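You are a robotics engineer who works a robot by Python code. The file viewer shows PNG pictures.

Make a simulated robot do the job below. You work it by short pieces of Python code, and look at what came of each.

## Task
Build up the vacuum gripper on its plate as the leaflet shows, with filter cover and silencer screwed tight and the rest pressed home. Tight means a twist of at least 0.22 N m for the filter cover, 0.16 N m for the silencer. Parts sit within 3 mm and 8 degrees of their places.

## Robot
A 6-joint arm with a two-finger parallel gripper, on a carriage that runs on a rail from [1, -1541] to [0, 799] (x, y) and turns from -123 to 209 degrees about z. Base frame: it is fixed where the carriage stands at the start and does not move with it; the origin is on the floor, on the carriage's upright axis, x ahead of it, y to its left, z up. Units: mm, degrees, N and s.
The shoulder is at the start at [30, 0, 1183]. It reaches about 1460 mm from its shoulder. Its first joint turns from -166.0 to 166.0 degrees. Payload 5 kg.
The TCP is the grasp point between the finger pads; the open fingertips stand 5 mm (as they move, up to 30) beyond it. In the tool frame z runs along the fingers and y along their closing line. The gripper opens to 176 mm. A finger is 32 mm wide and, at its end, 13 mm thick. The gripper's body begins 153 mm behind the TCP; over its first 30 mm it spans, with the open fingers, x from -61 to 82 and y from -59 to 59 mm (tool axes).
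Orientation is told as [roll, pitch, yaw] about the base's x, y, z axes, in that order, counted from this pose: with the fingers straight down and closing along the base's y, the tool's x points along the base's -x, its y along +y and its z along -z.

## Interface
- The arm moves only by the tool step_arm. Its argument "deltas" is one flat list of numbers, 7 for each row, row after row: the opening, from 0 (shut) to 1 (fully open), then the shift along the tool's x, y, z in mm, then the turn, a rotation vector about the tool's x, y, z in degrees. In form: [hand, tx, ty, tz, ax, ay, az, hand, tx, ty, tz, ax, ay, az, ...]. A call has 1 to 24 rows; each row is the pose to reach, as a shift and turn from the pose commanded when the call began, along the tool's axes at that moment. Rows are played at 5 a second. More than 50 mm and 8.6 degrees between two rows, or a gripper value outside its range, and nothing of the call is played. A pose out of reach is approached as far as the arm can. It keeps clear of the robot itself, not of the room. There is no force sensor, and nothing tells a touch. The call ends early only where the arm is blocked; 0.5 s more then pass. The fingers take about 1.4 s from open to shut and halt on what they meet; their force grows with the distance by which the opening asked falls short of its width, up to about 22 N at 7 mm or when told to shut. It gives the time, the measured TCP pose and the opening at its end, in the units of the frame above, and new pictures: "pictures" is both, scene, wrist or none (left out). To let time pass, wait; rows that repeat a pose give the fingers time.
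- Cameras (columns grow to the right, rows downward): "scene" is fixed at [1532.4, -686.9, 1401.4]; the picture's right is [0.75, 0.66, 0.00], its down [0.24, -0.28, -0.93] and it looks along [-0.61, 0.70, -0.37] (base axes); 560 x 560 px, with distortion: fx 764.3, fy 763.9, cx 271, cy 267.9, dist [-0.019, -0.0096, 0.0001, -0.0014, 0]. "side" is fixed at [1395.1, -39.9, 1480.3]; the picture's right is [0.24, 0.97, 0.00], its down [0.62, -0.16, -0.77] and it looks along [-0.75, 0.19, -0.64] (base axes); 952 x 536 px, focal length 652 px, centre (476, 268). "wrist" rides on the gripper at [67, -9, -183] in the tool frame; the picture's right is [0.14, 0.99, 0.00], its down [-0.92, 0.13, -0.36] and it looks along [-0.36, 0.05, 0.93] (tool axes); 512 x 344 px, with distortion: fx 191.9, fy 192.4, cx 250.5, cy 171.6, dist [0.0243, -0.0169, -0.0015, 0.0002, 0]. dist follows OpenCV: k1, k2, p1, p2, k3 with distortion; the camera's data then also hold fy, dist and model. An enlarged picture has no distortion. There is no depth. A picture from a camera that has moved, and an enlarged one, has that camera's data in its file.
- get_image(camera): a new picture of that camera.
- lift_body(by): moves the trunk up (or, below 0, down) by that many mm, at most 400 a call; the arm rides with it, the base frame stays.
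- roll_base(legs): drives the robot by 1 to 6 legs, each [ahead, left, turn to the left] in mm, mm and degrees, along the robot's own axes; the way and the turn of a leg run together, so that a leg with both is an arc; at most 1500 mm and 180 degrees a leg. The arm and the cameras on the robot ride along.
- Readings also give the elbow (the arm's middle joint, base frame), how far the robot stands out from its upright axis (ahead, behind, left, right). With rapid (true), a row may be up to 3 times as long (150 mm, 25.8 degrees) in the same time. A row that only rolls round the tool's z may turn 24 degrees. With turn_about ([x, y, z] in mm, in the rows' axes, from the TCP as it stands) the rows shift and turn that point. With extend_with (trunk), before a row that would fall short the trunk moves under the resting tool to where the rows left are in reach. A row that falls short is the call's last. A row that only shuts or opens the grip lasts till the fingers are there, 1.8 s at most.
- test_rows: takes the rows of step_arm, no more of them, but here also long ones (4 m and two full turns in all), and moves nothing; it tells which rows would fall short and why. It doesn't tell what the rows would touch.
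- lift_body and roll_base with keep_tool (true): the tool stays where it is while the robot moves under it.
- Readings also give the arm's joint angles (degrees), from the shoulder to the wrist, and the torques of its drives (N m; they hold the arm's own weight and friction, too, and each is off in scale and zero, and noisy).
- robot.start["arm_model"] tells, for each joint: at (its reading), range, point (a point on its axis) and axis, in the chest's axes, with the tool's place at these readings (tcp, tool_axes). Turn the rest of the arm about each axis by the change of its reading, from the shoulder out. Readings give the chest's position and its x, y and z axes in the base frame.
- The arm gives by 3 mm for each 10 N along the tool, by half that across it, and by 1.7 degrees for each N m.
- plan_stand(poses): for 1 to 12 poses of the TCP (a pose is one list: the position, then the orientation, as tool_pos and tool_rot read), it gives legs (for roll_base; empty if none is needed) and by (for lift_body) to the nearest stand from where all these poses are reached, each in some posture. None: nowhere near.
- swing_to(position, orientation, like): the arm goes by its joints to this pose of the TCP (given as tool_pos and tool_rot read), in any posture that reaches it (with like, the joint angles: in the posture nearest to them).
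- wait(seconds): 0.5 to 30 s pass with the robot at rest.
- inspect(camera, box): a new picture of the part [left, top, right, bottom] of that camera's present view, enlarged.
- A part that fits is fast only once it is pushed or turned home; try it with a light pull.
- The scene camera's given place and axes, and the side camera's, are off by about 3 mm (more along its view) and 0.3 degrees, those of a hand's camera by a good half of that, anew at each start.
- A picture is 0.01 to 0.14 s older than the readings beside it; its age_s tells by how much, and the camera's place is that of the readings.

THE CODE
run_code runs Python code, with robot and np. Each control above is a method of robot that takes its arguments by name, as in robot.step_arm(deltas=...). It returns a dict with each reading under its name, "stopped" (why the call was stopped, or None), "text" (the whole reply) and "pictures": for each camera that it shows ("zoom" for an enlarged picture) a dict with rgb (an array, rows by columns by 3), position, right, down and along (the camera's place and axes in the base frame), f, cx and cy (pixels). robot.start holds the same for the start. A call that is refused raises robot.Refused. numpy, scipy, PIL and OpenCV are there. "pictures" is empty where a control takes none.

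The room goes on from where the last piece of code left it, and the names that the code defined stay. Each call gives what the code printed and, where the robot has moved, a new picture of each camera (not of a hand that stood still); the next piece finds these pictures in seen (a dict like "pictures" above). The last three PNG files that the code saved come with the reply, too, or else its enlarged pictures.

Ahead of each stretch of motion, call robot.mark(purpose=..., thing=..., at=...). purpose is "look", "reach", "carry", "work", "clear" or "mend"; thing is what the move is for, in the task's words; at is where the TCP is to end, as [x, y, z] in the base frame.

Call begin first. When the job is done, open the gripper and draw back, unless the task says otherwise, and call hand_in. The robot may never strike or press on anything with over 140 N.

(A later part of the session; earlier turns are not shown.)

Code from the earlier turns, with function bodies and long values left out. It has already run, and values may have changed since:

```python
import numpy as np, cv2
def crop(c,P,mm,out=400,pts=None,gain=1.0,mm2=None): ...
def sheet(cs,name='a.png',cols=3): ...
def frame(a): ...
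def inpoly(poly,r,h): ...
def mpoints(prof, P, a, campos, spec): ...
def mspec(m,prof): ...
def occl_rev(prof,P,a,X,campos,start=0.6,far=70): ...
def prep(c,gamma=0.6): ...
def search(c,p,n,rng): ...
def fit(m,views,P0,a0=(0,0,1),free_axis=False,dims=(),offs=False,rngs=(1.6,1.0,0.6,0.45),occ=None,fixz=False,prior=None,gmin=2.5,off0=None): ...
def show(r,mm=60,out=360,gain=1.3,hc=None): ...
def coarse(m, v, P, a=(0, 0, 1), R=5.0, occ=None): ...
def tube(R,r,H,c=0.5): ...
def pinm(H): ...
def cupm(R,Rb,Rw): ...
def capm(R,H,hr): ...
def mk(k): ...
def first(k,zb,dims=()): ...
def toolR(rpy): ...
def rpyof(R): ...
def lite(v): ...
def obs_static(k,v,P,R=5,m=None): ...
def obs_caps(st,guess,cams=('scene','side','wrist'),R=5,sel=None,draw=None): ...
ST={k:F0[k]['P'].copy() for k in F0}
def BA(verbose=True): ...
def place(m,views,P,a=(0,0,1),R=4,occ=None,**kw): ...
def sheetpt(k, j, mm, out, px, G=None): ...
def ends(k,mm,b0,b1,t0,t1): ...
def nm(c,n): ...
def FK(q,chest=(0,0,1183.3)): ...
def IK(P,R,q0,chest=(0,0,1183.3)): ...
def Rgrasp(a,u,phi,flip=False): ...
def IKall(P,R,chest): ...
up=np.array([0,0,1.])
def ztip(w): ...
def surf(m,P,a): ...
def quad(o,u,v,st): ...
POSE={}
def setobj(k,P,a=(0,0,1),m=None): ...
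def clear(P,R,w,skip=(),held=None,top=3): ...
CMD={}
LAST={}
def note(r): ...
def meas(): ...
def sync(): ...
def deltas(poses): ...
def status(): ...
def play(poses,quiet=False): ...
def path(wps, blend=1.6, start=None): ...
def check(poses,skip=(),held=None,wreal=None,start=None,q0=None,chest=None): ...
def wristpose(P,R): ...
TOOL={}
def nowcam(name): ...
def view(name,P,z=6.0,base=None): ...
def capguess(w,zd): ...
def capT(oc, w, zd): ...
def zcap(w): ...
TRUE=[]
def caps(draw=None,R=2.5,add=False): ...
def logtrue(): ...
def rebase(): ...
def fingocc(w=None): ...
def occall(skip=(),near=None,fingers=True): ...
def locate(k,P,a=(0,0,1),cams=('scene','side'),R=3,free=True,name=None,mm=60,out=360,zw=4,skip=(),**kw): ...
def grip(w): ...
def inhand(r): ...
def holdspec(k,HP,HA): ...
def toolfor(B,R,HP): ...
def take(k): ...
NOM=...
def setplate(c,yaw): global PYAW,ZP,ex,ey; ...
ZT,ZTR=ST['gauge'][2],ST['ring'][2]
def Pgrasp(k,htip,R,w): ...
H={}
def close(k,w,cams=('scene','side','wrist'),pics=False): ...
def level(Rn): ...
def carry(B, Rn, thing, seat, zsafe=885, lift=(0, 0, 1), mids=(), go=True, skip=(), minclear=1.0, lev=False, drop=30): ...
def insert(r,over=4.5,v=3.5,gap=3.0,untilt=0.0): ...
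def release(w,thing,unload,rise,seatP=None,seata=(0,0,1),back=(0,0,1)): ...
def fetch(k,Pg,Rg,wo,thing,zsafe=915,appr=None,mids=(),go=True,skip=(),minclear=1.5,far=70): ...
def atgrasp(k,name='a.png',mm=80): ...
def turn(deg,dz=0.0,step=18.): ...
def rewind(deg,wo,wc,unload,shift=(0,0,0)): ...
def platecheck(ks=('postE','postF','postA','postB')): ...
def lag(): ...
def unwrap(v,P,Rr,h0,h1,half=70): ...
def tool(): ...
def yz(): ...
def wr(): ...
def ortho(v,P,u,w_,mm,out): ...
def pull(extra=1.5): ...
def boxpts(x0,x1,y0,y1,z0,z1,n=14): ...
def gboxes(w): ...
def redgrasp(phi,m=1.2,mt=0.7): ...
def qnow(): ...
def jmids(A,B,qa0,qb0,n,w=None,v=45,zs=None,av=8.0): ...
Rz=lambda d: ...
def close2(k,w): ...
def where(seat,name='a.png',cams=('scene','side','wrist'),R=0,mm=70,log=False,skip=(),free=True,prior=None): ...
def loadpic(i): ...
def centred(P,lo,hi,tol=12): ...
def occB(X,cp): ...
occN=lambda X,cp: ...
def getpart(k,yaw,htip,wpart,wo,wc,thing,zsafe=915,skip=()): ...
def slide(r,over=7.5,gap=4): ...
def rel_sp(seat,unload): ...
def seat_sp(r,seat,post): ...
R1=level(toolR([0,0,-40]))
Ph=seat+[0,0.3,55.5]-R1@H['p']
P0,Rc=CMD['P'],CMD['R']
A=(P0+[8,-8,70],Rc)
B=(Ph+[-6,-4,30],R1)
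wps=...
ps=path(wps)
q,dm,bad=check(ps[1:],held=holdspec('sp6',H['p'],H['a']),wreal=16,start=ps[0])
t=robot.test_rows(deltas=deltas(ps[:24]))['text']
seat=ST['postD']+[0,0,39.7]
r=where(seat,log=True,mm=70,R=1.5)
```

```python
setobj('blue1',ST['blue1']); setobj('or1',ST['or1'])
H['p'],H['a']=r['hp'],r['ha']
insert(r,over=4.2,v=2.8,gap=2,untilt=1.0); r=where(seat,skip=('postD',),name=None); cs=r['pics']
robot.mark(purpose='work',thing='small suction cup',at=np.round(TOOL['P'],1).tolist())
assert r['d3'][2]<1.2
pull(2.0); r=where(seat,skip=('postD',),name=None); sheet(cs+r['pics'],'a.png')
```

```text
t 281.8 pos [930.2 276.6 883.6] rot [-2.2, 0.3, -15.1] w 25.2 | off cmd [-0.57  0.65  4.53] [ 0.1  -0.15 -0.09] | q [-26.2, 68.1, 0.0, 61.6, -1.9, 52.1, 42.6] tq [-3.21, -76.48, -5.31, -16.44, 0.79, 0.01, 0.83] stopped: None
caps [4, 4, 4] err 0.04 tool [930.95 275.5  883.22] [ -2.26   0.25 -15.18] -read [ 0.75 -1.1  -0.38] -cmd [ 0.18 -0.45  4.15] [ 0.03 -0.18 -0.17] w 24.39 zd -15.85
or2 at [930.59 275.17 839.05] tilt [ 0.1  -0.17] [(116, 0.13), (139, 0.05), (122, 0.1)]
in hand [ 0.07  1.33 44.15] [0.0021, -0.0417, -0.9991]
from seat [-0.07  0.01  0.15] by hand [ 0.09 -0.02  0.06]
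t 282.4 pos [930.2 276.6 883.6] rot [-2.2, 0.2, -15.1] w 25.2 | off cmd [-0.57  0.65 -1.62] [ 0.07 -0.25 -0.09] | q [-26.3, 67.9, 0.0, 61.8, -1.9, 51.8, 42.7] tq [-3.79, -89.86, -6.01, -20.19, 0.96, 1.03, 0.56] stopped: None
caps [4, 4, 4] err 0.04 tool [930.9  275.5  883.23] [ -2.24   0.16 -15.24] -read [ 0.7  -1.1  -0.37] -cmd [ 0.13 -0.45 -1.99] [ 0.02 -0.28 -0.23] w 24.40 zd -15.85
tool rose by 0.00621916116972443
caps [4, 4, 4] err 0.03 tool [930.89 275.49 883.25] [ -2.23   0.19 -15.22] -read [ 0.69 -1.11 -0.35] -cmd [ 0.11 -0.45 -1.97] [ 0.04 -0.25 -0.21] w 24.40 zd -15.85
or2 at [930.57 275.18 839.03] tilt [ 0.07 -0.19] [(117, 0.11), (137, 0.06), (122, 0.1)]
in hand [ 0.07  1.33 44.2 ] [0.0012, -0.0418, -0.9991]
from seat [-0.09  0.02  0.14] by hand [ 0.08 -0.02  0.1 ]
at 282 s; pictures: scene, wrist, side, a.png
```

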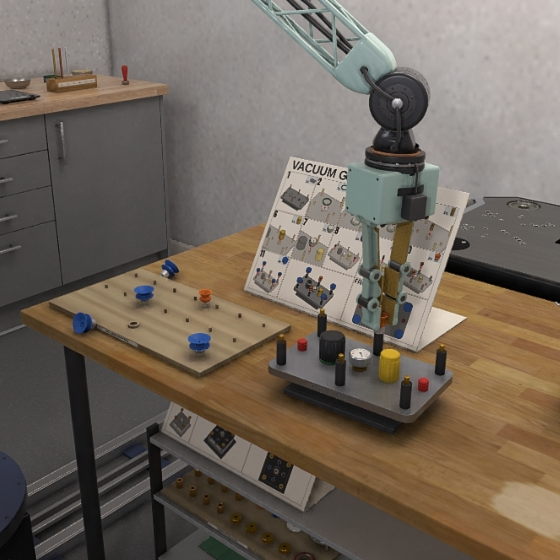

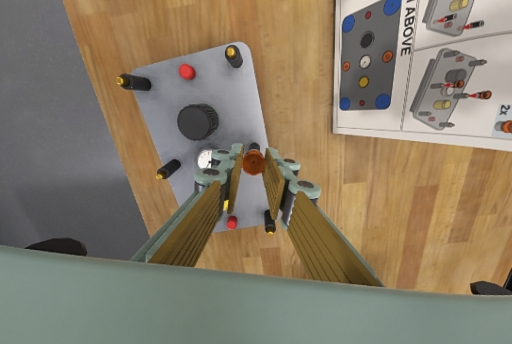

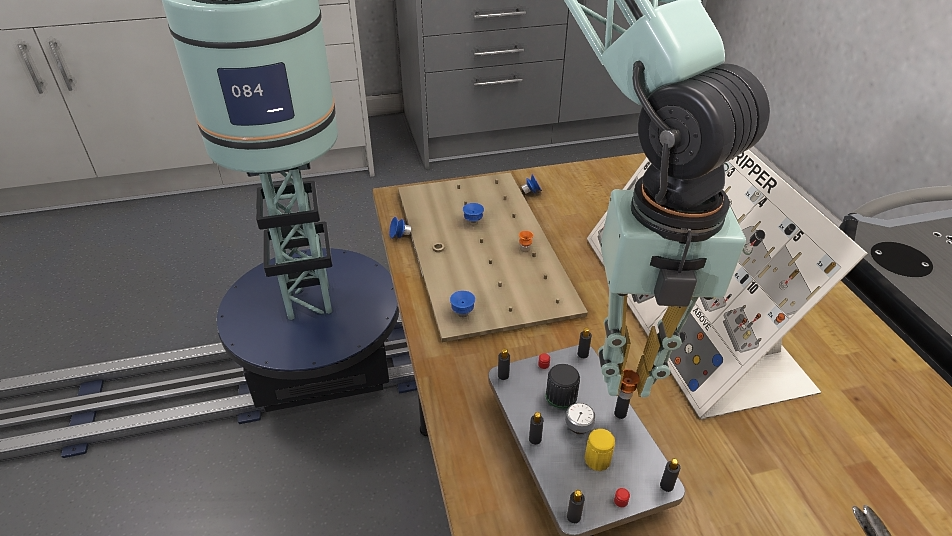

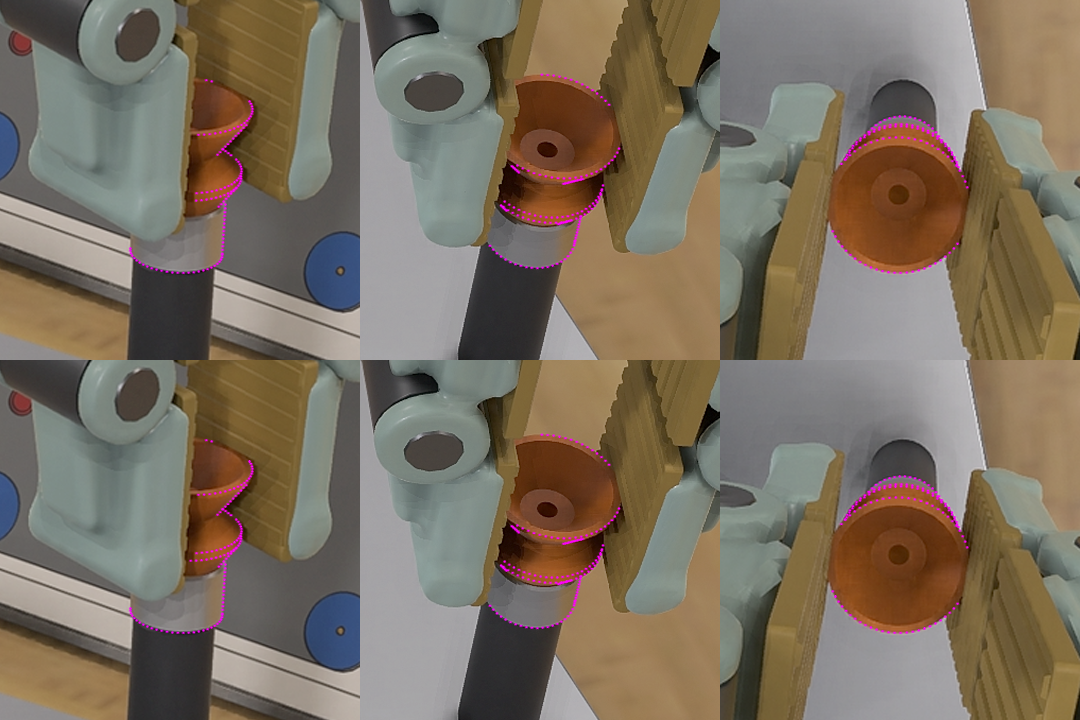

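```python
def rel_cup(seat,w,thing):
    release(w,thing,-2.0,28,seatP=seat)
    r=locate(H['k'],seat,R=0,free=True,skip=tuple(NOM)); print('seated',r['P']-seat)
rel_cup(seat,38,'small suction cup')
getpart('or1',8,14,26,38,15,'small suction cup',zsafe=935)
seat=ST['postC']+[0,0,39.8]
carry(seat+[0,0.3,15.5],toolR([0,0,-8]),'small suction cup',seat,drop=25,zsafe=878)
r=where(seat,log=True,mm=70,R=2)
```

```text
t 284.1 pos [930.7 275.8 911.5] rot [-2.2, 0.2, -15.1] w 38.3 | off cmd [-0.07 -0.15  0.28] [ 0.07 -0.25 -0.09] | q [-26.3, 66.2, 0.0, 62.3, -1.9, 53.1, 42.6] tq [-0.17, -85.95, -5.57, -18.77, 0.15, 0.77, 0.99] stopped: None
or2 at [930.62 275.07 839.16] tilt [ 0.18 -0.11] [(226, 0.09), (236, 0.05)]
seated [-0.05 -0.08  0.27]
16 rows; q min [-41.  49.  63.  -2.   6.  32.] max [-26.  66. 119.  -0.  54.  42.] step [2. 3. 8. 0. 5. 2.]  
  clear [(14.1, 'tray', 'finger', 15), (14.4, 'peg6', 'finger', 15), (14.7, 'or2', 'finger', 0), (25.8, 'table', 'finger', 15), (37.4, 'peg7', 'finger', 15)]
t 287.6 pos [524.5 274.2 805.4] rot [-0.1, 0.2, 7.8] w 38.3 | off cmd [ 0.41 -0.74  0.66] [-0.13  0.18 -0.2 ] | q [-41.3, 56.4, 0.0, 117.8, -0.2, 6.0, 33.6] tq [-2.0, -66.03, -6.4, -4.43, 0.21, 0.41, 0.71] stopped: None
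caps [4, 4, 4] err 0.04 tool [524.27 274.31 805.19] [-0.15  0.14  7.85] -read [-0.23  0.11 -0.21] -cmd [ 0.17 -0.64  0.45] [-0.16  0.11 -0.15] w 38.39 zd -15.30
part in tool [-0.02  0.77 44.21]
t 288.4 pos [524.3 274.2 805.1] rot [-0.1, 0.2, 7.8] w 25.2 | off cmd [ 0.21 -0.74  0.36] [-0.13  0.18 -0.2 ] | q [-41.3, 56.5, 0.0, 117.8, -0.2, 5.9, 33.6] tq [-0.52, -65.83, -6.84, -4.86, 0.35, 0.38, 0.83] stopped: None
caps [4, 4, 4] err 0.07 tool [524.04 274.34 804.89] [-0.11  0.11  7.84] -read [-0.26  0.14 -0.21] -cmd [-0.05 -0.61  0.15] [-0.12  0.09 -0.16] w 24.34 zd -15.92
held [-0.21  0.   43.91] [0.0019, 0.0, -1.0]
17 rows; q min [-41.  47.  72.  -0.   7.  27.] max [-19.  63. 119.   0.  46.  33.] step [3. 2. 6. 0. 4. 1.]  
  clear [(4.4, 'postC', 'held', 16), (8.4, 'peg6', 'held', 0), (9.1, 'tray', 'held', 0), (15.8, 'sp1', 'held', 16), (20.8, 'table', 'held', 0)]
t 292.5 pos [941.8 156.2 899. ] rot [0.1, -0.1, -8.0] w 25.2 | off cmd [0.81 0.25 0.59] [ 0.09 -0.11  0.  ] | q [-19.1, 63.2, 0.0, 71.9, -0.1, 44.8, 27.1] tq [-0.17, -82.04, -7.22, -17.67, 0.56, 0.4, 0.69] stopped: None
caps [4, 4, 4] err 0.04 tool [941.36 155.72 898.32] [-0.05 -0.14 -8.03] -read [-0.44 -0.48 -0.68] -cmd [ 0.37 -0.23 -0.09] [-0.07 -0.13 -0.03] w 24.34 zd -15.90
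or1 at [941.6  156.43 854.98] tilt [ 0.15 -1.53] [(106, 0.11), (160, 0.06), (124, 0.09)]
in hand [-0.03  0.78 43.34] [-0.0088, -0.0269, -0.9996]
from seat [ 0.4   0.81 15.98] by hand [ 0.47  0.01 15.41]
at 292 s; pictures: scene, wrist, side, a.png
```

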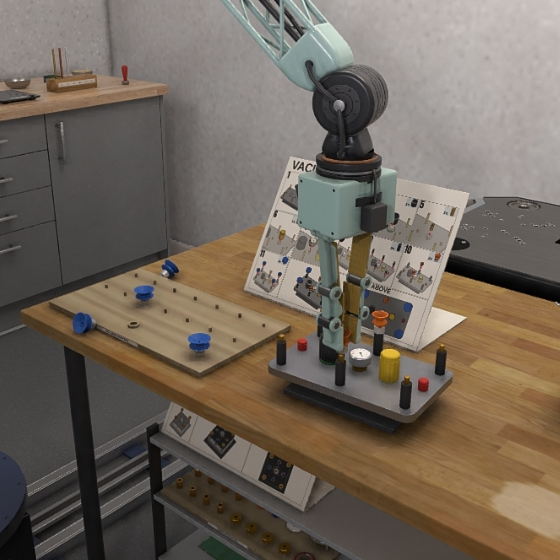

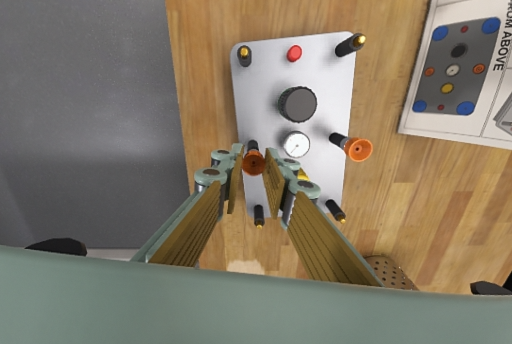

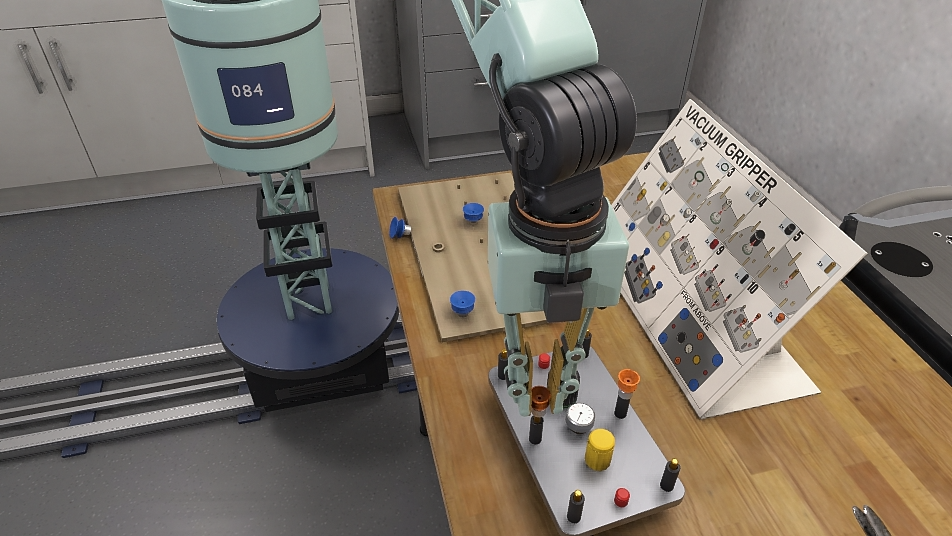

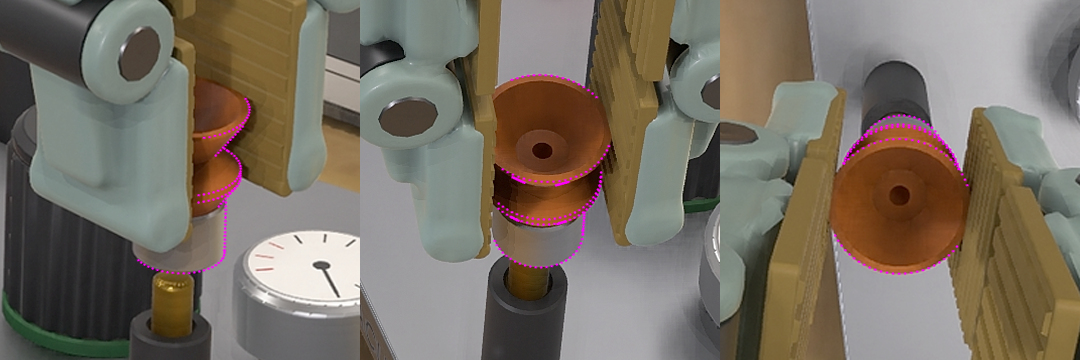

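```python
def seat_cup(r,seat,post,thing,wo):
    assert np.linalg.norm(r['d3'][:2])<2.8 and r['a'][2]>0.995
    H['p'],H['a']=r['hp'],r['ha']
    insert(r,over=6.0,v=2.8,gap=2,untilt=1.0); r=where(seat,skip=(post,),name='b.png'); assert abs(r['d3'][2])<0.9
    robot.mark(purpose='work',thing=thing,at=np.round(TOOL['P'],1).tolist())
    assert pull(2.0)<0.45
    rel_cup(seat,wo,thing)
def getcup(k,yaw,wpart,thing,zsafe):
    Rg=toolR([0,0,yaw]); Pg=Pgrasp(k,14,Rg,wpart)+[0,0.55,0]; fetch(k,Pg,Rg,wpart+12,thing,zsafe=zsafe)
    P,R=caps(); logtrue(); p=R.T@(POSE[k][0]-P); print('part in tool',p); assert abs(p[0])<2.5 and abs(p[1])<1.8
    close2(k,wpart-11); assert abs(LAST['grip_width']-wpart)<2.5
seat_cup(r,seat,'postC','small suction cup',38)
getcup('blue2',-15,40,'large suction cup',935)
seat=ST['postF']+[0,0,39.8]
carry(seat+[0,0.3,15.5],toolR([0,0,-20]),'large suction cup',seat,drop=25,zsafe=895)
r=where(seat,log=True,mm=75,R=2)
```

```text
t 294.6 pos [940.6 156.6 882.9] rot [-1.2, -0.6, -7.9] w 25.2 | off cmd [0.13 0.31 6.48] [ 0.26 -0.27  0.1 ] | q [-19.5, 64.3, 0.0, 71.6, -2.0, 44.1, 28.9] tq [-1.03, -67.64, -6.67, -12.41, 0.45, 0.66, 0.64] stopped: None
caps [4, 4, 4] err 0.04 tool [940.75 156.   882.32] [-1.24 -0.67 -7.96] -read [ 0.15 -0.6  -0.58] -cmd [ 0.28 -0.3   5.89] [ 0.21 -0.34  0.04] w 24.34 zd -15.90
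or1 at [941.08 155.75 839.06] tilt [ 0.15 -0.19] [(110, 0.1), (161, 0.06), (121, 0.08)]
in hand [ 0.14  0.73 43.25] [-0.0147, -0.0245, -0.9996]
from seat [-0.12  0.13  0.07] by hand [ 0.06  0.15 -0.02]
t 295.2 pos [940.6 156.6 882.9] rot [-1.2, -0.6, -7.9] w 25.2 | off cmd [ 0.13  0.31 -1.42] [ 0.26 -0.27  0.1 ] | q [-19.5, 64.2, 0.0, 71.8, -1.9, 44.1, 28.9] tq [0.33, -85.66, -6.8, -16.43, 0.31, 1.79, 0.72] stopped: None
caps [4, 4, 4] err 0.04 tool [940.77 156.   882.31] [-1.23 -0.64 -7.94] -read [ 0.17 -0.6  -0.59] -cmd [ 0.29 -0.29 -2.01] [ 0.22 -0.31  0.05] w 24.33 zd -15.90
tool rose by -0.006553299045890526
t 297.4 pos [939.3 155.2 910.3] rot [-1.6, -0.1, -7.9] w 37.9 | off cmd [-1.17 -1.09 -0.02] [-0.07  0.28  0.09] | q [-19.6, 62.6, 0.0, 71.7, -2.1, 46.2, 28.9] tq [-1.3, -82.6, -6.83, -18.13, 0.47, 0.34, 0.69] stopped: None
or1 at [941.06 155.7  839.11] tilt [ 0.24 -0.08] [(221, 0.07), (234, 0.05)]
seated [-0.14  0.08  0.12]
13 rows; q min [-24.  51.  72.  -2.   9.  29.] max [-20.  62. 115.  -0.  46.  39.] step [1. 3. 7. 0. 5. 2.]  
  clear [(14.2, 'or1', 'finger', 0), (14.5, 'tray', 'finger', 12), (26.2, 'table', 'finger', 12), (33.1, 'peg10', 'finger', 12), (37.8, 'postC', 'finger', 0)]
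t 300.4 pos [658.9 129.2 805.9] rot [0.0, 0.0, -14.9] w 51.7 | off cmd [-0.96  0.35  0.77] [0.  0.  0.1] | q [-24.5, 57.1, 0.0, 113.3, -0.2, 9.6, 39.7] tq [-0.95, -66.74, -7.62, -7.32, 0.21, 0.39, 0.7] stopped: None
caps [4, 4, 4] err 0.04 tool [659.8  128.47 805.22] [ -0.06  -0.03 -14.97] -read [ 0.9  -0.73 -0.68] -cmd [-0.06 -0.38  0.09] [-0.07 -0.01  0.03] w 51.91 zd -15.07
part in tool [-0.08 -0.1  44.25]
t 301.1 pos [659.  129.2 805.8] rot [0.0, 0.0, -14.9] w 38.7 | off cmd [-0.86  0.35  0.67] [0.  0.  0.1] | q [-24.5, 57.1, 0.0, 113.3, -0.1, 9.5, 39.7] tq [-0.63, -66.1, -5.84, -6.01, 0.12, 0.57, 0.77] stopped: None
caps [4, 4, 4] err 0.04 tool [659.92 128.43 805.2 ] [ -0.04  -0.06 -15.02] -read [ 0.92 -0.77 -0.6 ] -cmd [ 0.06 -0.41  0.07] [-0.06 -0.04 -0.02] w 38.01 zd -15.24
held [ 0.06  0.   44.22] [-0.001, 0.0, -1.0]
16 rows; q min [-24.  49.  31.  -0.  10.  39.] max [-24.  79. 114.   0.  70.  44.] step [ 0.  5. 11.  0.  7.  1.]  
  clear [(4.4, 'postF', 'held', 15), (9.7, 'tray', 'held', 0), (15.8, 'sp3', 'held', 15), (21.4, 'table', 'held', 0), (27.2, 'or2', 'held', 10)]
t 304.9 pos [1039.5  284.2  898. ] rot [0.0, 0.0, -20.0] w 38.7 | off cmd [-0.8  -0.9  -0.72] [ 0.  0. -0.] | q [-23.7, 79.5, 0.0, 31.1, -0.1, 69.5, 43.8] tq [0.39, -92.71, -6.23, -22.58, 0.5, 0.49, 0.73] stopped: None
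caps [4, 4, 4] err 0.06 tool [1039.72  284.57  898.59] [ -0.09  -0.02 -20.04] -read [0.22 0.37 0.59] -cmd [-0.58 -0.53 -0.12] [-0.09  0.01 -0.04] w 37.95 zd -15.26
blue2 at [1039.62  284.68  854.35] tilt [-0.1  -0.19] [(136, 0.07), (110, 0.06), (90, 0.1)]
in hand [ 0.14  0.14 44.24] [0.0001, -0.0053, -1.0]
from seat [-0.61 -0.14 15.36] by hand [-0.58 -0.3  15.38]
at 305 s; pictures: scene, wrist, side, b.png, a.png
```

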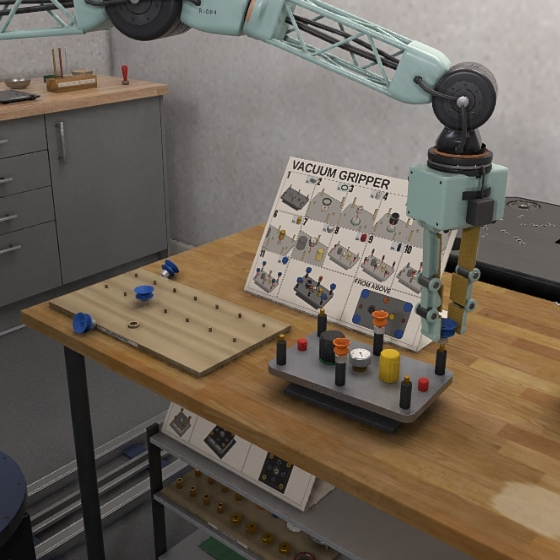

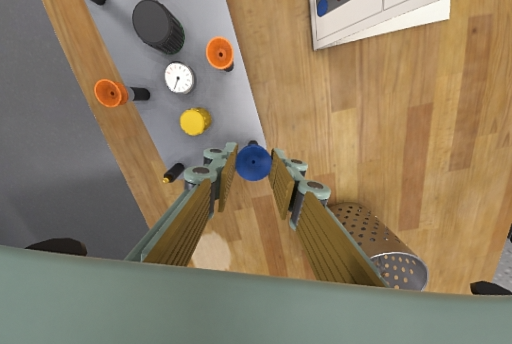

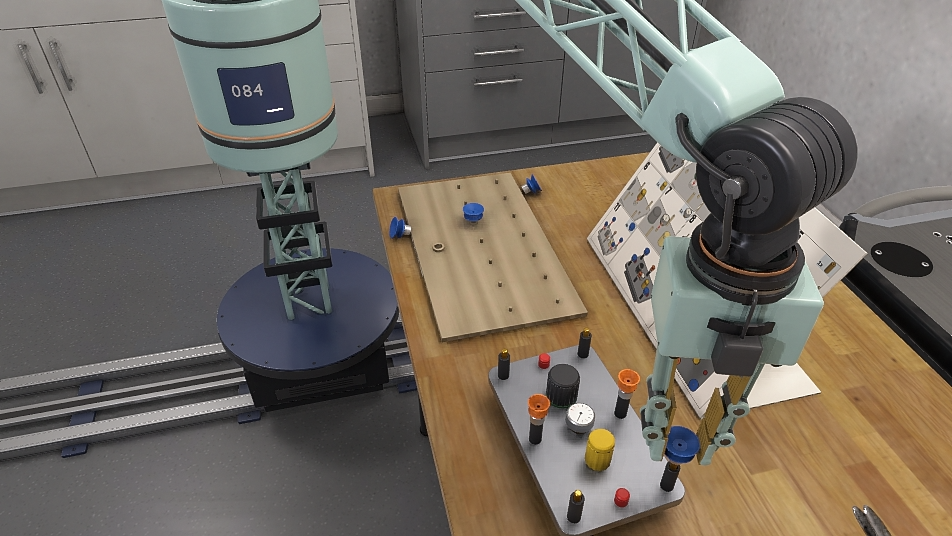

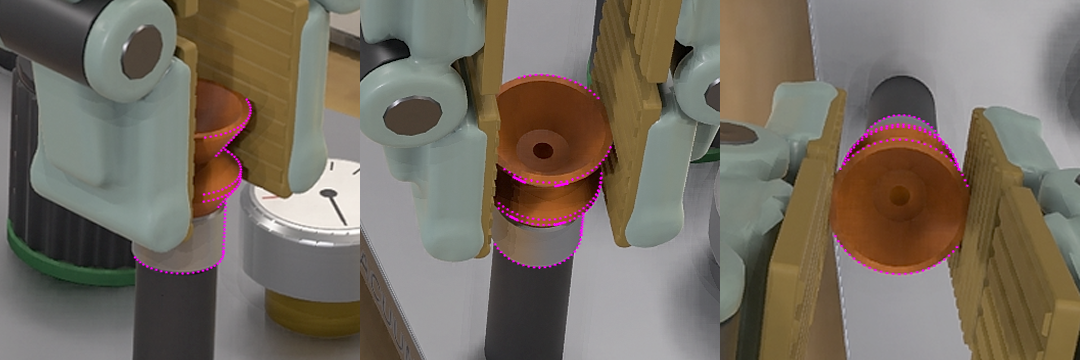

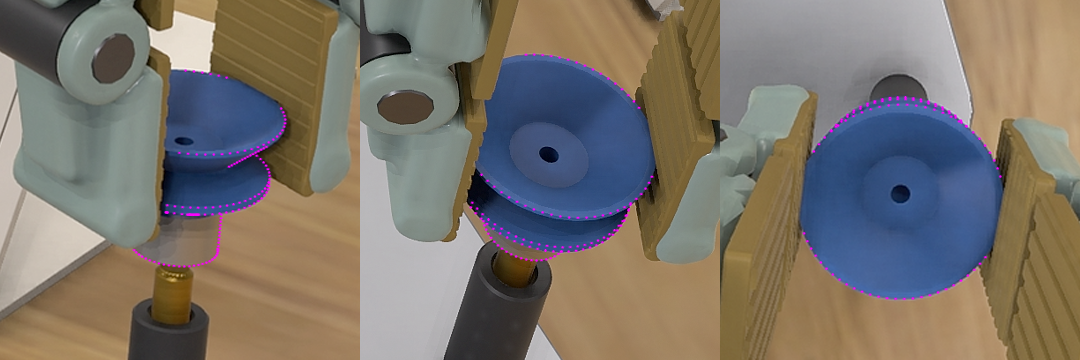

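```python
seat_cup(r,seat,'postF','large suction cup',52)
getcup('blue1',-5,40,'large suction cup',945)
seat=ST['postE']+[0,0,39.8]
carry(seat+[0,0.3,15.5],toolR([0,0,-22]),'large suction cup',seat,drop=25,zsafe=900)
r=where(seat,log=True,mm=75,R=2)
```

```text
t 307.1 pos [1040.1  284.6  883.5] rot [0.1, -0.1, -20.0] w 38.7 | off cmd [-0.89 -0.79  6.14] [ 0.25 -0.23  0.  ] | q [-23.7, 80.7, 0.0, 30.0, -0.1, 69.3, 43.8] tq [-1.31, -78.11, -6.65, -17.26, 0.55, -0.06, 0.66] stopped: None
caps [4, 4, 4] err 0.04 tool [1040.32  284.72  883.4 ] [ -0.06  -0.1  -20.01] -read [ 0.22  0.12 -0.1 ] -cmd [-0.67 -0.67  6.05] [ 0.1  -0.17 -0.01] w 37.95 zd -15.26
blue2 at [1040.2   284.69  839.28] tilt [-0.02  0.04] [(112, 0.08), (105, 0.04), (92, 0.08)]
in hand [ 0.18 -0.02 44.12] [-0.0012, -0.0005, -1.0]
from seat [-0.04 -0.13  0.29] by hand [0.05 0.01 0.17]
t 307.8 pos [1040.1  284.6  883.5] rot [0.0, -0.1, -20.0] w 38.7 | off cmd [-0.89 -0.79 -1.9 ] [ 0.16 -0.2   0.  ] | q [-23.7, 80.5, 0.0, 30.5, -0.1, 69.0, 43.8] tq [-0.63, -95.11, -6.29, -25.53, 0.34, 0.74, 0.81] stopped: None
caps [4, 4, 4] err 0.05 tool [1040.32  284.72  883.42] [ -0.12  -0.07 -20.01] -read [ 0.22  0.12 -0.08] -cmd [-0.67 -0.67 -1.99] [ 0.06 -0.13 -0.01] w 37.96 zd -15.25
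tool rose by 0.01234112409304089
t 309.5 pos [1041.1  284.1  911.9] rot [0.0, 0.0, -20.0] w 51.8 | off cmd [ 0.11 -1.29  0.5 ] [ 0.19 -0.1   0.  ] | q [-23.7, 79.1, 0.0, 30.3, -0.1, 70.7, 43.8] tq [-0.83, -92.32, -6.95, -22.39, 0.42, 0.51, 0.66] stopped: None
blue2 at [1040.19  284.65  839.35] tilt [0.03 0.07] [(203, 0.06), (151, 0.05)]
seated [-0.05 -0.16  0.35]
21 rows; q min [-43.  46.  30.  -0.  -9.  42.] max [-24.  79. 134.   0.  71.  48.] step [ 2.  6. 13.  0.  7.  1.]  
  clear [(14.5, 'tray', 'finger', 20), (16.5, 'blue2', 'finger', 0), (26.2, 'table', 'finger', 20), (36.4, 'peg4', 'finger', 20), (42.0, 'or2', 'finger', 4)]
t 314.1 pos [421.5 204.4 805.2] rot [-0.1, -0.2, -5.0] w 51.8 | off cmd [-1.41 -0.15  0.07] [-0.12 -0.19 -0.  ] | q [-42.9, 55.6, 0.0, 133.0, 0.6, -8.6, 47.2] tq [-1.14, -59.98, -6.12, 1.73, 0.39, 0.45, 0.57] stopped: None
caps [4, 4, 4] err 0.05 tool [422.59 204.   804.61] [-0.13 -0.15 -4.94] -read [ 1.09 -0.4  -0.59] -cmd [-0.32 -0.55 -0.51] [-0.15 -0.13  0.06] w 52.04 zd -15.07
part in tool [-0.21  0.13 43.64]
t 314.9 pos [421.5 204.4 805.2] rot [-0.1, -0.2, -5.0] w 39.1 | off cmd [-1.41 -0.15  0.07] [-0.12 -0.19 -0.  ] | q [-42.9, 55.6, 0.0, 133.0, 0.6, -8.6, 47.2] tq [-0.88, -59.28, -5.46, 0.59, 0.36, 0.43, 0.83] stopped: None
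caps [4, 4, 4] err 0.05 tool [422.42 204.18 804.58] [-0.14 -0.14 -5.  ] -read [ 0.92 -0.22 -0.62] -cmd [-0.5  -0.38 -0.54] [-0.15 -0.13  0.  ] w 38.37 zd -15.21
held [-0.4   0.   43.61] [-0.0025, 0.0, -1.0]
21 rows; q min [-43.  43.  45.  -0.  -7.  40.] max [-18.  74. 134.   0.  62.  48.] step [3. 4. 9. 0. 5. 1.]  
  clear [(4.4, 'postE', 'held', 20), (10.4, 'tray', 'held', 0), (15.8, 'sp2', 'held', 20), (22.1, 'table', 'held', 0), (32.2, 'or1', 'held', 14)]
t 319.7 pos [1050.2  165.6  898.8] rot [0.2, 0.0, -22.0] w 39.1 | off cmd [-0.2  -0.13  0.7 ] [ 0.19 -0.07 -0.  ] | q [-17.6, 73.8, 0.0, 44.9, 0.1, 61.3, 39.6] tq [-1.18, -88.67, -6.8, -22.58, 0.24, 0.31, 0.8] stopped: None
caps [4, 4, 4] err 0.04 tool [1049.98  165.19  898.33] [  0.03   0.07 -22.03] -read [-0.22 -0.41 -0.47] -cmd [-0.42 -0.54  0.22] [ 0.06  0.06 -0.03] w 38.34 zd -15.19
blue1 at [1050.37  165.25  854.53] tilt [-0.08 -0.36] [(122, 0.1), (127, 0.07), (95, 0.12)]
in hand [-0.39  0.18 43.79] [0.0002, -0.0058, -1.0]
from seat [-0.41 -0.03 15.54] by hand [-0.47 -0.2  15.72]
at 320 s; pictures: scene, wrist, side, b.png, a.png
```

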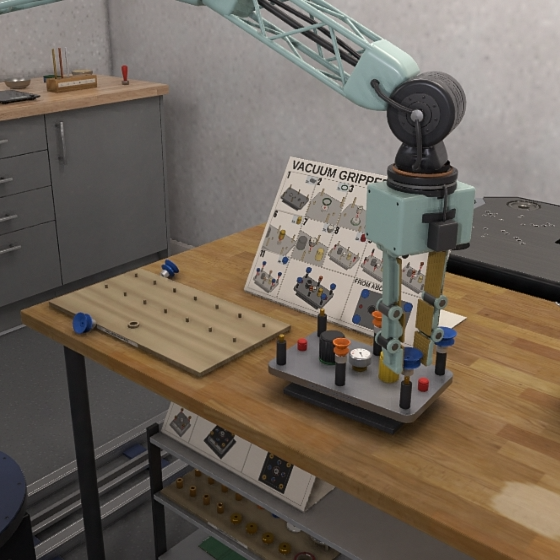

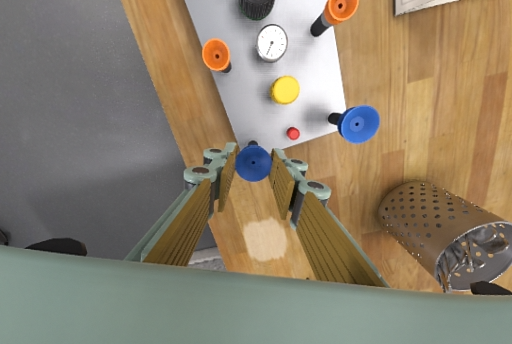

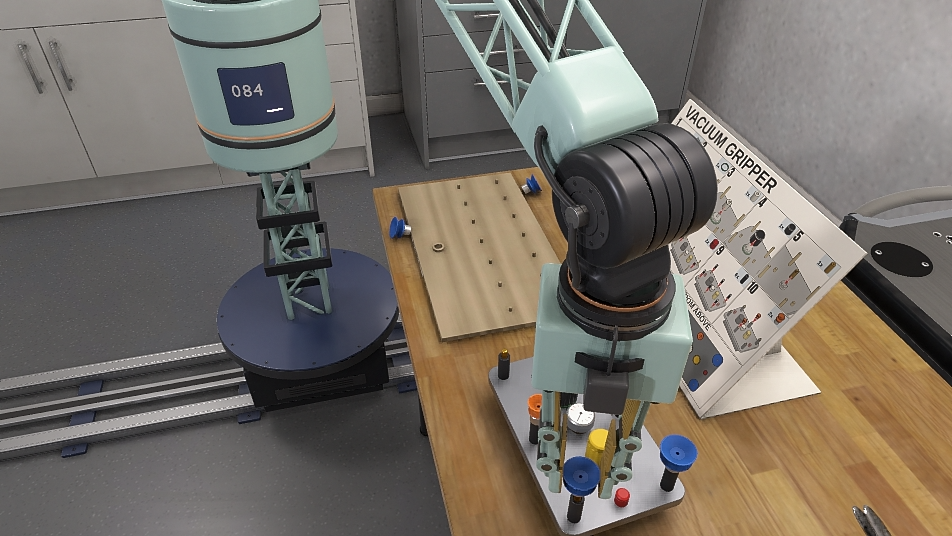

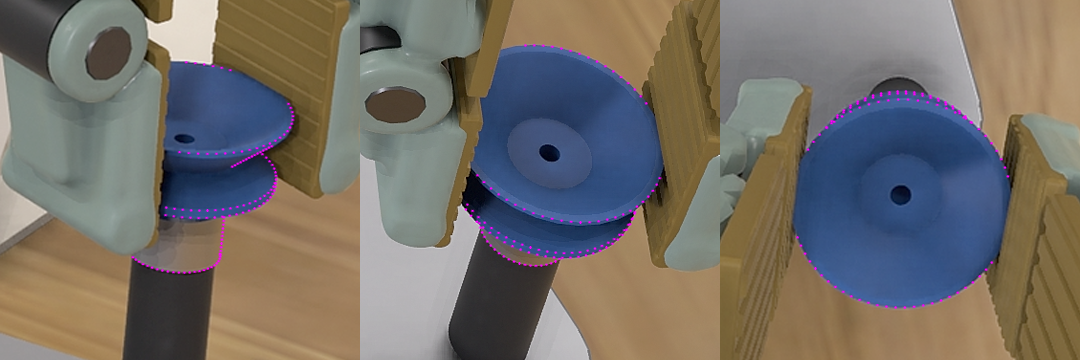

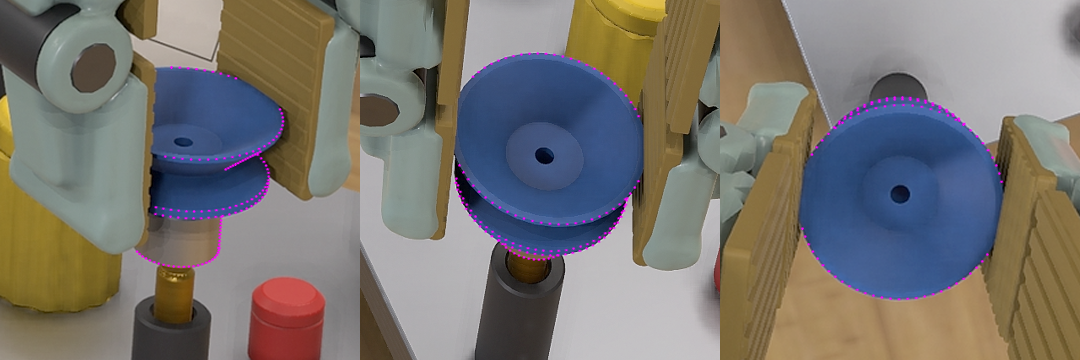

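```python
seat_cup(r,seat,'postE','large suction cup',52)
cs=[]
for k in ('blue3','blue4'):
    r=locate(k,*POSE[k],R=1,out=270); setobj(k,r['P'],r['a']); cs+=r['pics']
sheet(cs,'a.png',4)
def lyingcup(k):
    Pb,a=POSE[k]; Rg=Rgrasp(a,up,0); return Pb+a*19+3.5*Rg[:,0]-Rg[:,2]*(ztip(40)+.3),Rg
Pg,Rg=lyingcup('blue3'); a=POSE['blue3'][1]
P0,Rc=CMD['P'],CMD['R']; A=(np.r_[P0[:2]+[-18,-14],938],Rc); B=(Pg+a*35+[20,0,50],Rg)
ps=path([(np.r_[P0[:2],925],None,None,30),(A[0],None,None,40)]+jmids(A,B,qnow(),np.array([16,83,133,91,62,-40.]),12,w=(52,54),zs=30)+[(Pg+a*22+[0,0,10],Rg,None,25),(Pg,None,None,10)])
q,dm,bad=check(ps); t=robot.test_rows(deltas=deltas(ps[:24]))['text']; print(t,q,clear(Pg,Rg,54))
```

```text
t 321.9 pos [1050.5  165.8  882.6] rot [-0.1, -0.3, -22.0] w 39.1 | off cmd [-0.38 -0.24  6.03] [ 0.16 -0.32  0.  ] | q [-17.7, 74.8, 0.0, 44.5, -0.3, 60.6, 39.9] tq [-0.98, -76.0, -7.16, -18.26, 0.45, -0.68, 0.93] stopped: None
caps [4, 4, 4] err 0.04 tool [1050.34  165.58  882.98] [ -0.19  -0.28 -22.  ] -read [-0.16 -0.22  0.38] -cmd [-0.53 -0.45  6.42] [ 0.08 -0.27 -0.  ] w 38.33 zd -15.20
blue1 at [1050.74  165.43  839.25] tilt [-0.02 -0.14] [(124, 0.09), (122, 0.07), (92, 0.1)]
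in hand [-0.22  0.16 43.73] [-0.0055, -0.0057, -1.0]
from seat [-0.03  0.15  0.26] by hand [0.14 0.1  0.2 ]
t 322.5 pos [1050.5  165.8  882.6] rot [-0.1, -0.3, -22.0] w 39.1 | off cmd [-0.38 -0.24 -2.38] [ 0.16 -0.32  0.  ] | q [-17.7, 74.7, 0.0, 44.8, -0.4, 60.4, 39.9] tq [-0.27, -94.36, -7.12, -22.32, 0.45, 0.54, 0.64] stopped: None
caps [4, 4, 4] err 0.04 tool [1050.32  165.58  882.98] [ -0.18  -0.29 -22.  ] -read [-0.18 -0.22  0.38] -cmd [-0.56 -0.46 -2.  ] [ 0.08 -0.28 -0.  ] w 38.33 zd -15.20
tool rose by 0.0018319412886285136
t 324.2 pos [1050.1  164.9  910.5] rot [0.0, -0.3, -22.0] w 51.9 | off cmd [-0.78 -1.14 -0.48] [ 0.25 -0.36  0.  ] | q [-17.7, 73.1, 0.0, 45.1, -0.3, 61.7, 39.9] tq [-0.33, -91.0, -6.2, -21.58, 0.4, 0.35, 0.72] stopped: None
blue1 at [1050.7   165.33  839.3 ] tilt [ 0.14 -0.07] [(207, 0.09), (148, 0.08)]
seated [-0.07  0.05  0.3 ]
blue3 at [414.04  82.95 758.49] tilt [0.023, -0.919, 0.393] [(206, 0.07), (278, 0.09)]
blue4 at [331.21 331.51 756.84] tilt [-0.003, 0.889, 0.457] [(231, 0.07), (239, 0.09)]
qa [-17.  69.  52.  -0.  60.  40.] qb [ 19.  75. 136.  85.  60. -34.]
23 rows; q min [-18.  60.  46.  -0.  60. -40.] max [ 19.  83. 135.  91.  65.  40.] step [3. 4. 6. 8. 1. 7.]  
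  clear [(5.7, 'table', 'finger', 22), (7.1, 'blue3', 'finger', 20), (15.3, 'blue1', 'finger', 0), (19.5, 'tray', 'finger', 22), (36.9, 'or1', 'finger', 4)]
every row is in reach [ 15.43  82.78 133.68  91.26  61.65 -40.26] [(5.7, 'table', 'finger'), (7.1, 'blue3', 'finger'), (19.5, 'tray', 'finger')]
at 324 s; pictures: scene, wrist, side, b.png, a.png
```

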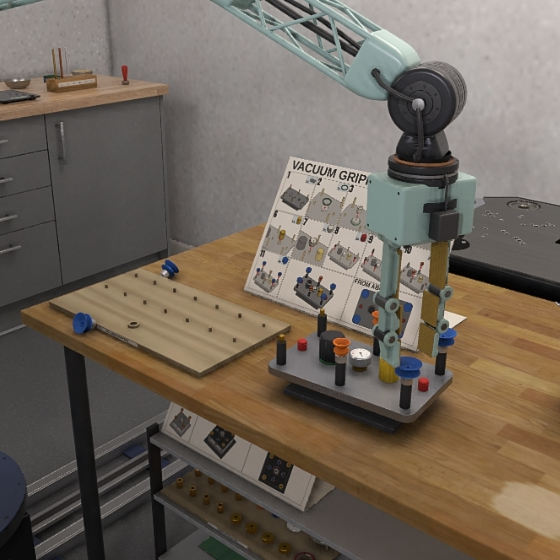

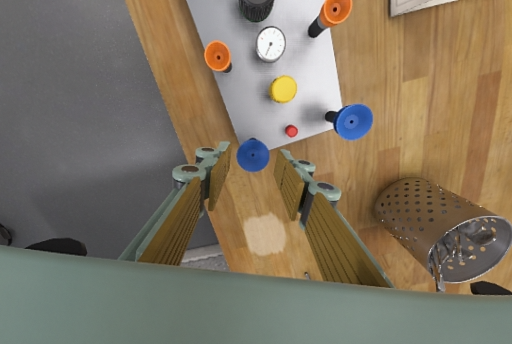

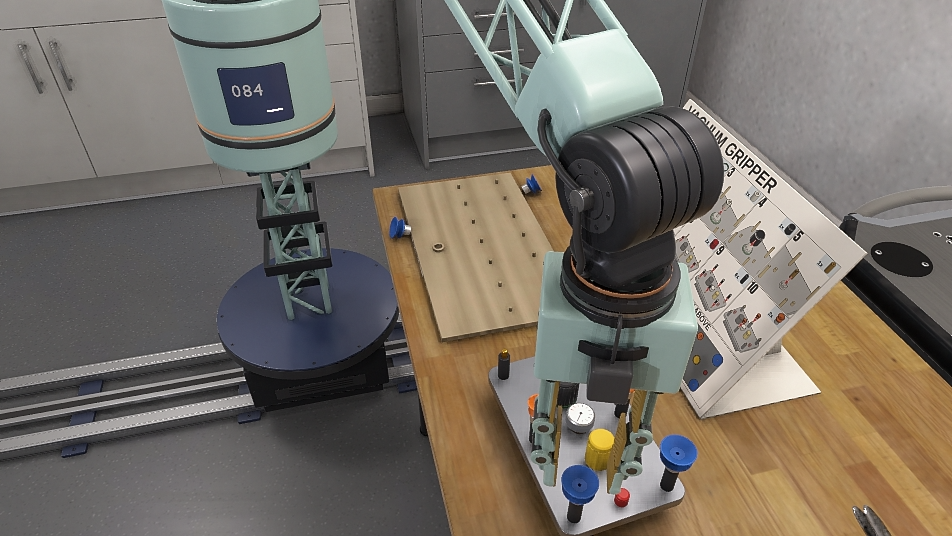

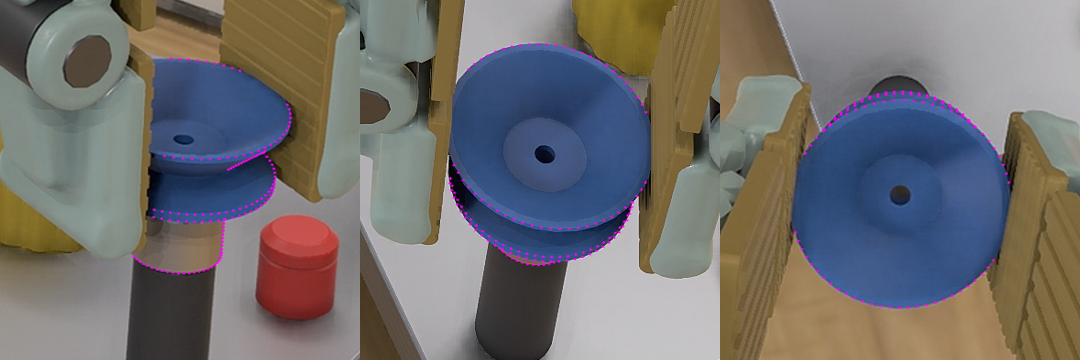

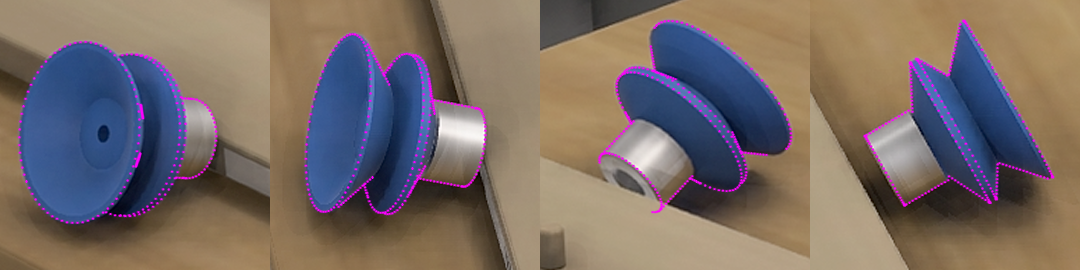

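```python
print(len(ps), CMD['P'], CMD['w'], Pg)
robot.mark(purpose='reach',thing='large suction cup',at=np.round(Pg,1).tolist())
play(ps)
n0=len(TRUE)
atgrasp('blue3')
if len(TRUE)>n0: TRUE.pop()
print(LAST['tool_pos'],LAST['tool_rot'],LAST.get('stopped'))
```

```text
23 [1050.88  166.04  910.98] 52.0 [415.14  39.15 781.05]
t 329.1 pos [415.1  37.8 780.1] rot [0.4, 67.0, -88.2] w 54.0 | off cmd [-0.04 -1.35 -0.95] [ 0.17 -0.15 -0.01] | q [15.4, 82.9, 0.0, 133.5, 91.1, 61.8, -40.3] tq [-0.09, -57.74, -6.39, 13.18, -1.79, 2.68, 0.63] stopped: None
caps [0, 4, 4] err 0.03 tool [415.27  38.08 779.93] [  0.35  66.99 -88.16] -read [ 0.17  0.28 -0.17] -cmd [ 0.13 -1.08 -1.12] [ 0.16 -0.13  0.07] w 54.17 zd -15.07
part in tool [-2.18 -0.09 49.7 ] [0.003, -0.0, -1.0]
[415.1, 37.8, 780.1] [0.4, 67.0, -88.2] None
at 329 s; pictures: scene, wrist, side, a.png
```

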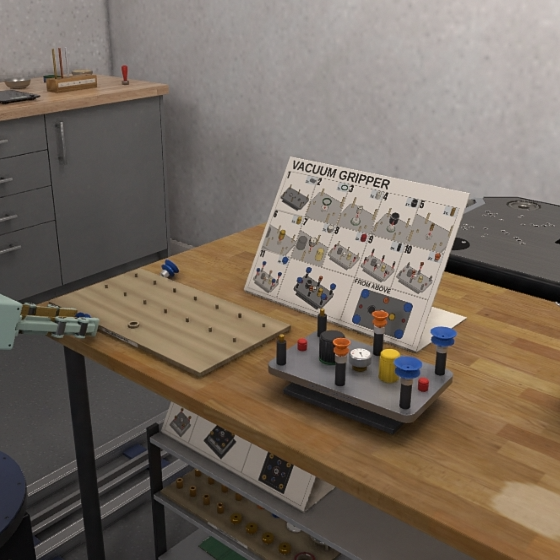

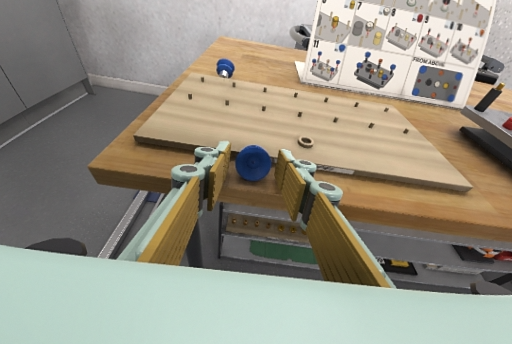

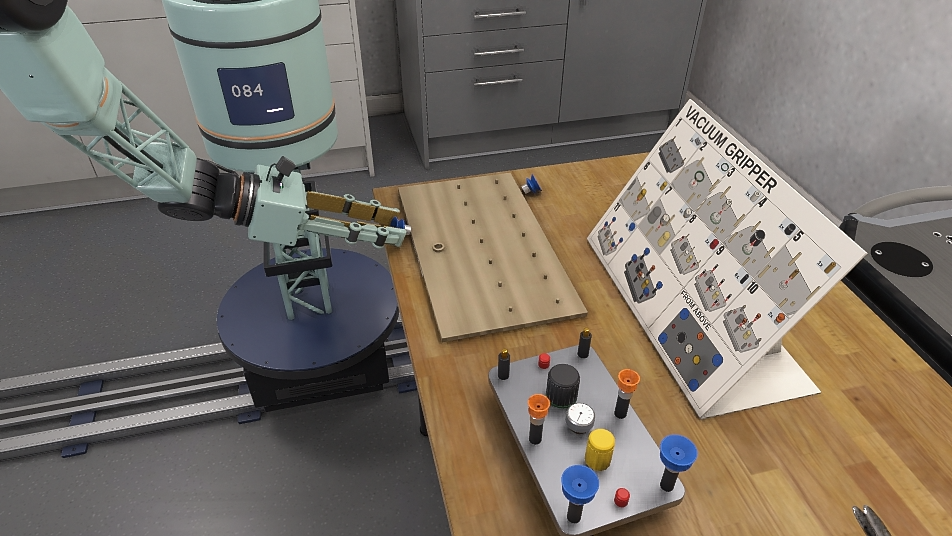

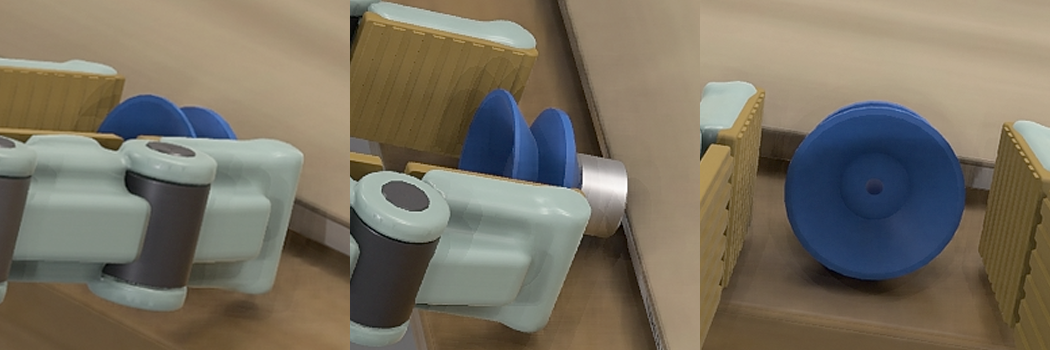

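```python
import inspect as _I
print(H)
from PIL import Image
Image.fromarray(np.zeros((8,8,3),np.uint8)).save('a.png')
```

```text
{'k': 'blue1', 'p': array([-0.39,  0.18, 43.79]), 'a': array([ 0.  , -0.01, -1.  ])}
at 329 s; pictures: a.png
```

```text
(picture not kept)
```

```python
close2('blue3',29)
post='postA'; seat=ST[post]+[0,0,39.8]
for yaw in (-40,):
    R1=level(toolR([0,0,yaw])); Ph=seat+[0,0.3,15.5]-R1@H['p']; P0,Rc=CMD['P'],CMD['R']
    A=(P0+[8,-10,70],Rc); B=(Ph+[-6,-4,30],R1)
    wps=[(P0+[0,-4,15],None,None,11),(A[0],None,None,30)]+jmids(A,B,qnow(),np.array([-20,55,90,0,35,50.]),12,zs=35)+[(Ph+[0,0,14],None,None,20),(Ph,None,None,12)]
    ps=path(wps); print(len(ps))
    res=check(ps,skip=(post,),held=holdspec('blue3',H['p'],H['a']),wreal=39); print(res)
    print(robot.test_rows(deltas=deltas(ps))['text'][:600])
P,R=caps(); Q=P+R@[0,0,27]; sheet([crop(view(n,Q,z),Q,80,350,gain=1.3) for n,z in (('scene',6),('side',6),('wrist',4))],'a.png')
```

```text
t 329.9 pos [415.   37.5 780.2] rot [0.4, 67.0, -88.2] w 38.7 | off cmd [-0.14 -1.65 -0.85] [ 0.17 -0.15 -0.01] | q [15.5, 82.9, 0.0, 133.5, 91.1, 61.8, -40.3] tq [-0.76, -58.88, -6.53, 13.29, -1.74, 2.79, 0.57] stopped: None
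caps [0, 4, 4] err 0.02 tool [415.17  37.87 780.03] [  0.36  66.98 -88.22] -read [ 0.17  0.37 -0.17] -cmd [ 0.03 -1.29 -1.02] [ 0.15 -0.14  0.01] w 38.25 zd -15.25
held [-2.19  0.   49.93] [0.0026, 0.0, -1.0]
qa [ 16.  76. 138.  89.  61. -37.] qb [-21.  53.  92.   0.  34.  61.]
21
21 rows; q min [-21.  51.  91.   0.  33. -40.] max [ 16.  82. 137.  91.  62.  61.] step [3. 4. 4. 8. 3. 9.]  
  clear [(-4.5, 'table', 'held', 0), (0.9, 'tray', 'held', 0), (15.8, 'sp6', 'held', 20), (45.5, 'cover', 'held', 20), (51.1, 'red2', 'held', 20)]
(array([-20.91,  55.84,  91.19,   0.24,  33.04,  60.72]), -4.5, np.False_)
every row is in reach
caps [0, 4, 4] err 0.02 tool [415.16  37.87 780.03] [  0.36  66.98 -88.22] -read [ 0.16  0.37 -0.17] -cmd [ 0.03 -1.29 -1.02] [ 0.15 -0.14  0.01] w 38.25 zd -15.26
at 330 s; pictures: scene, wrist, side, a.png
```

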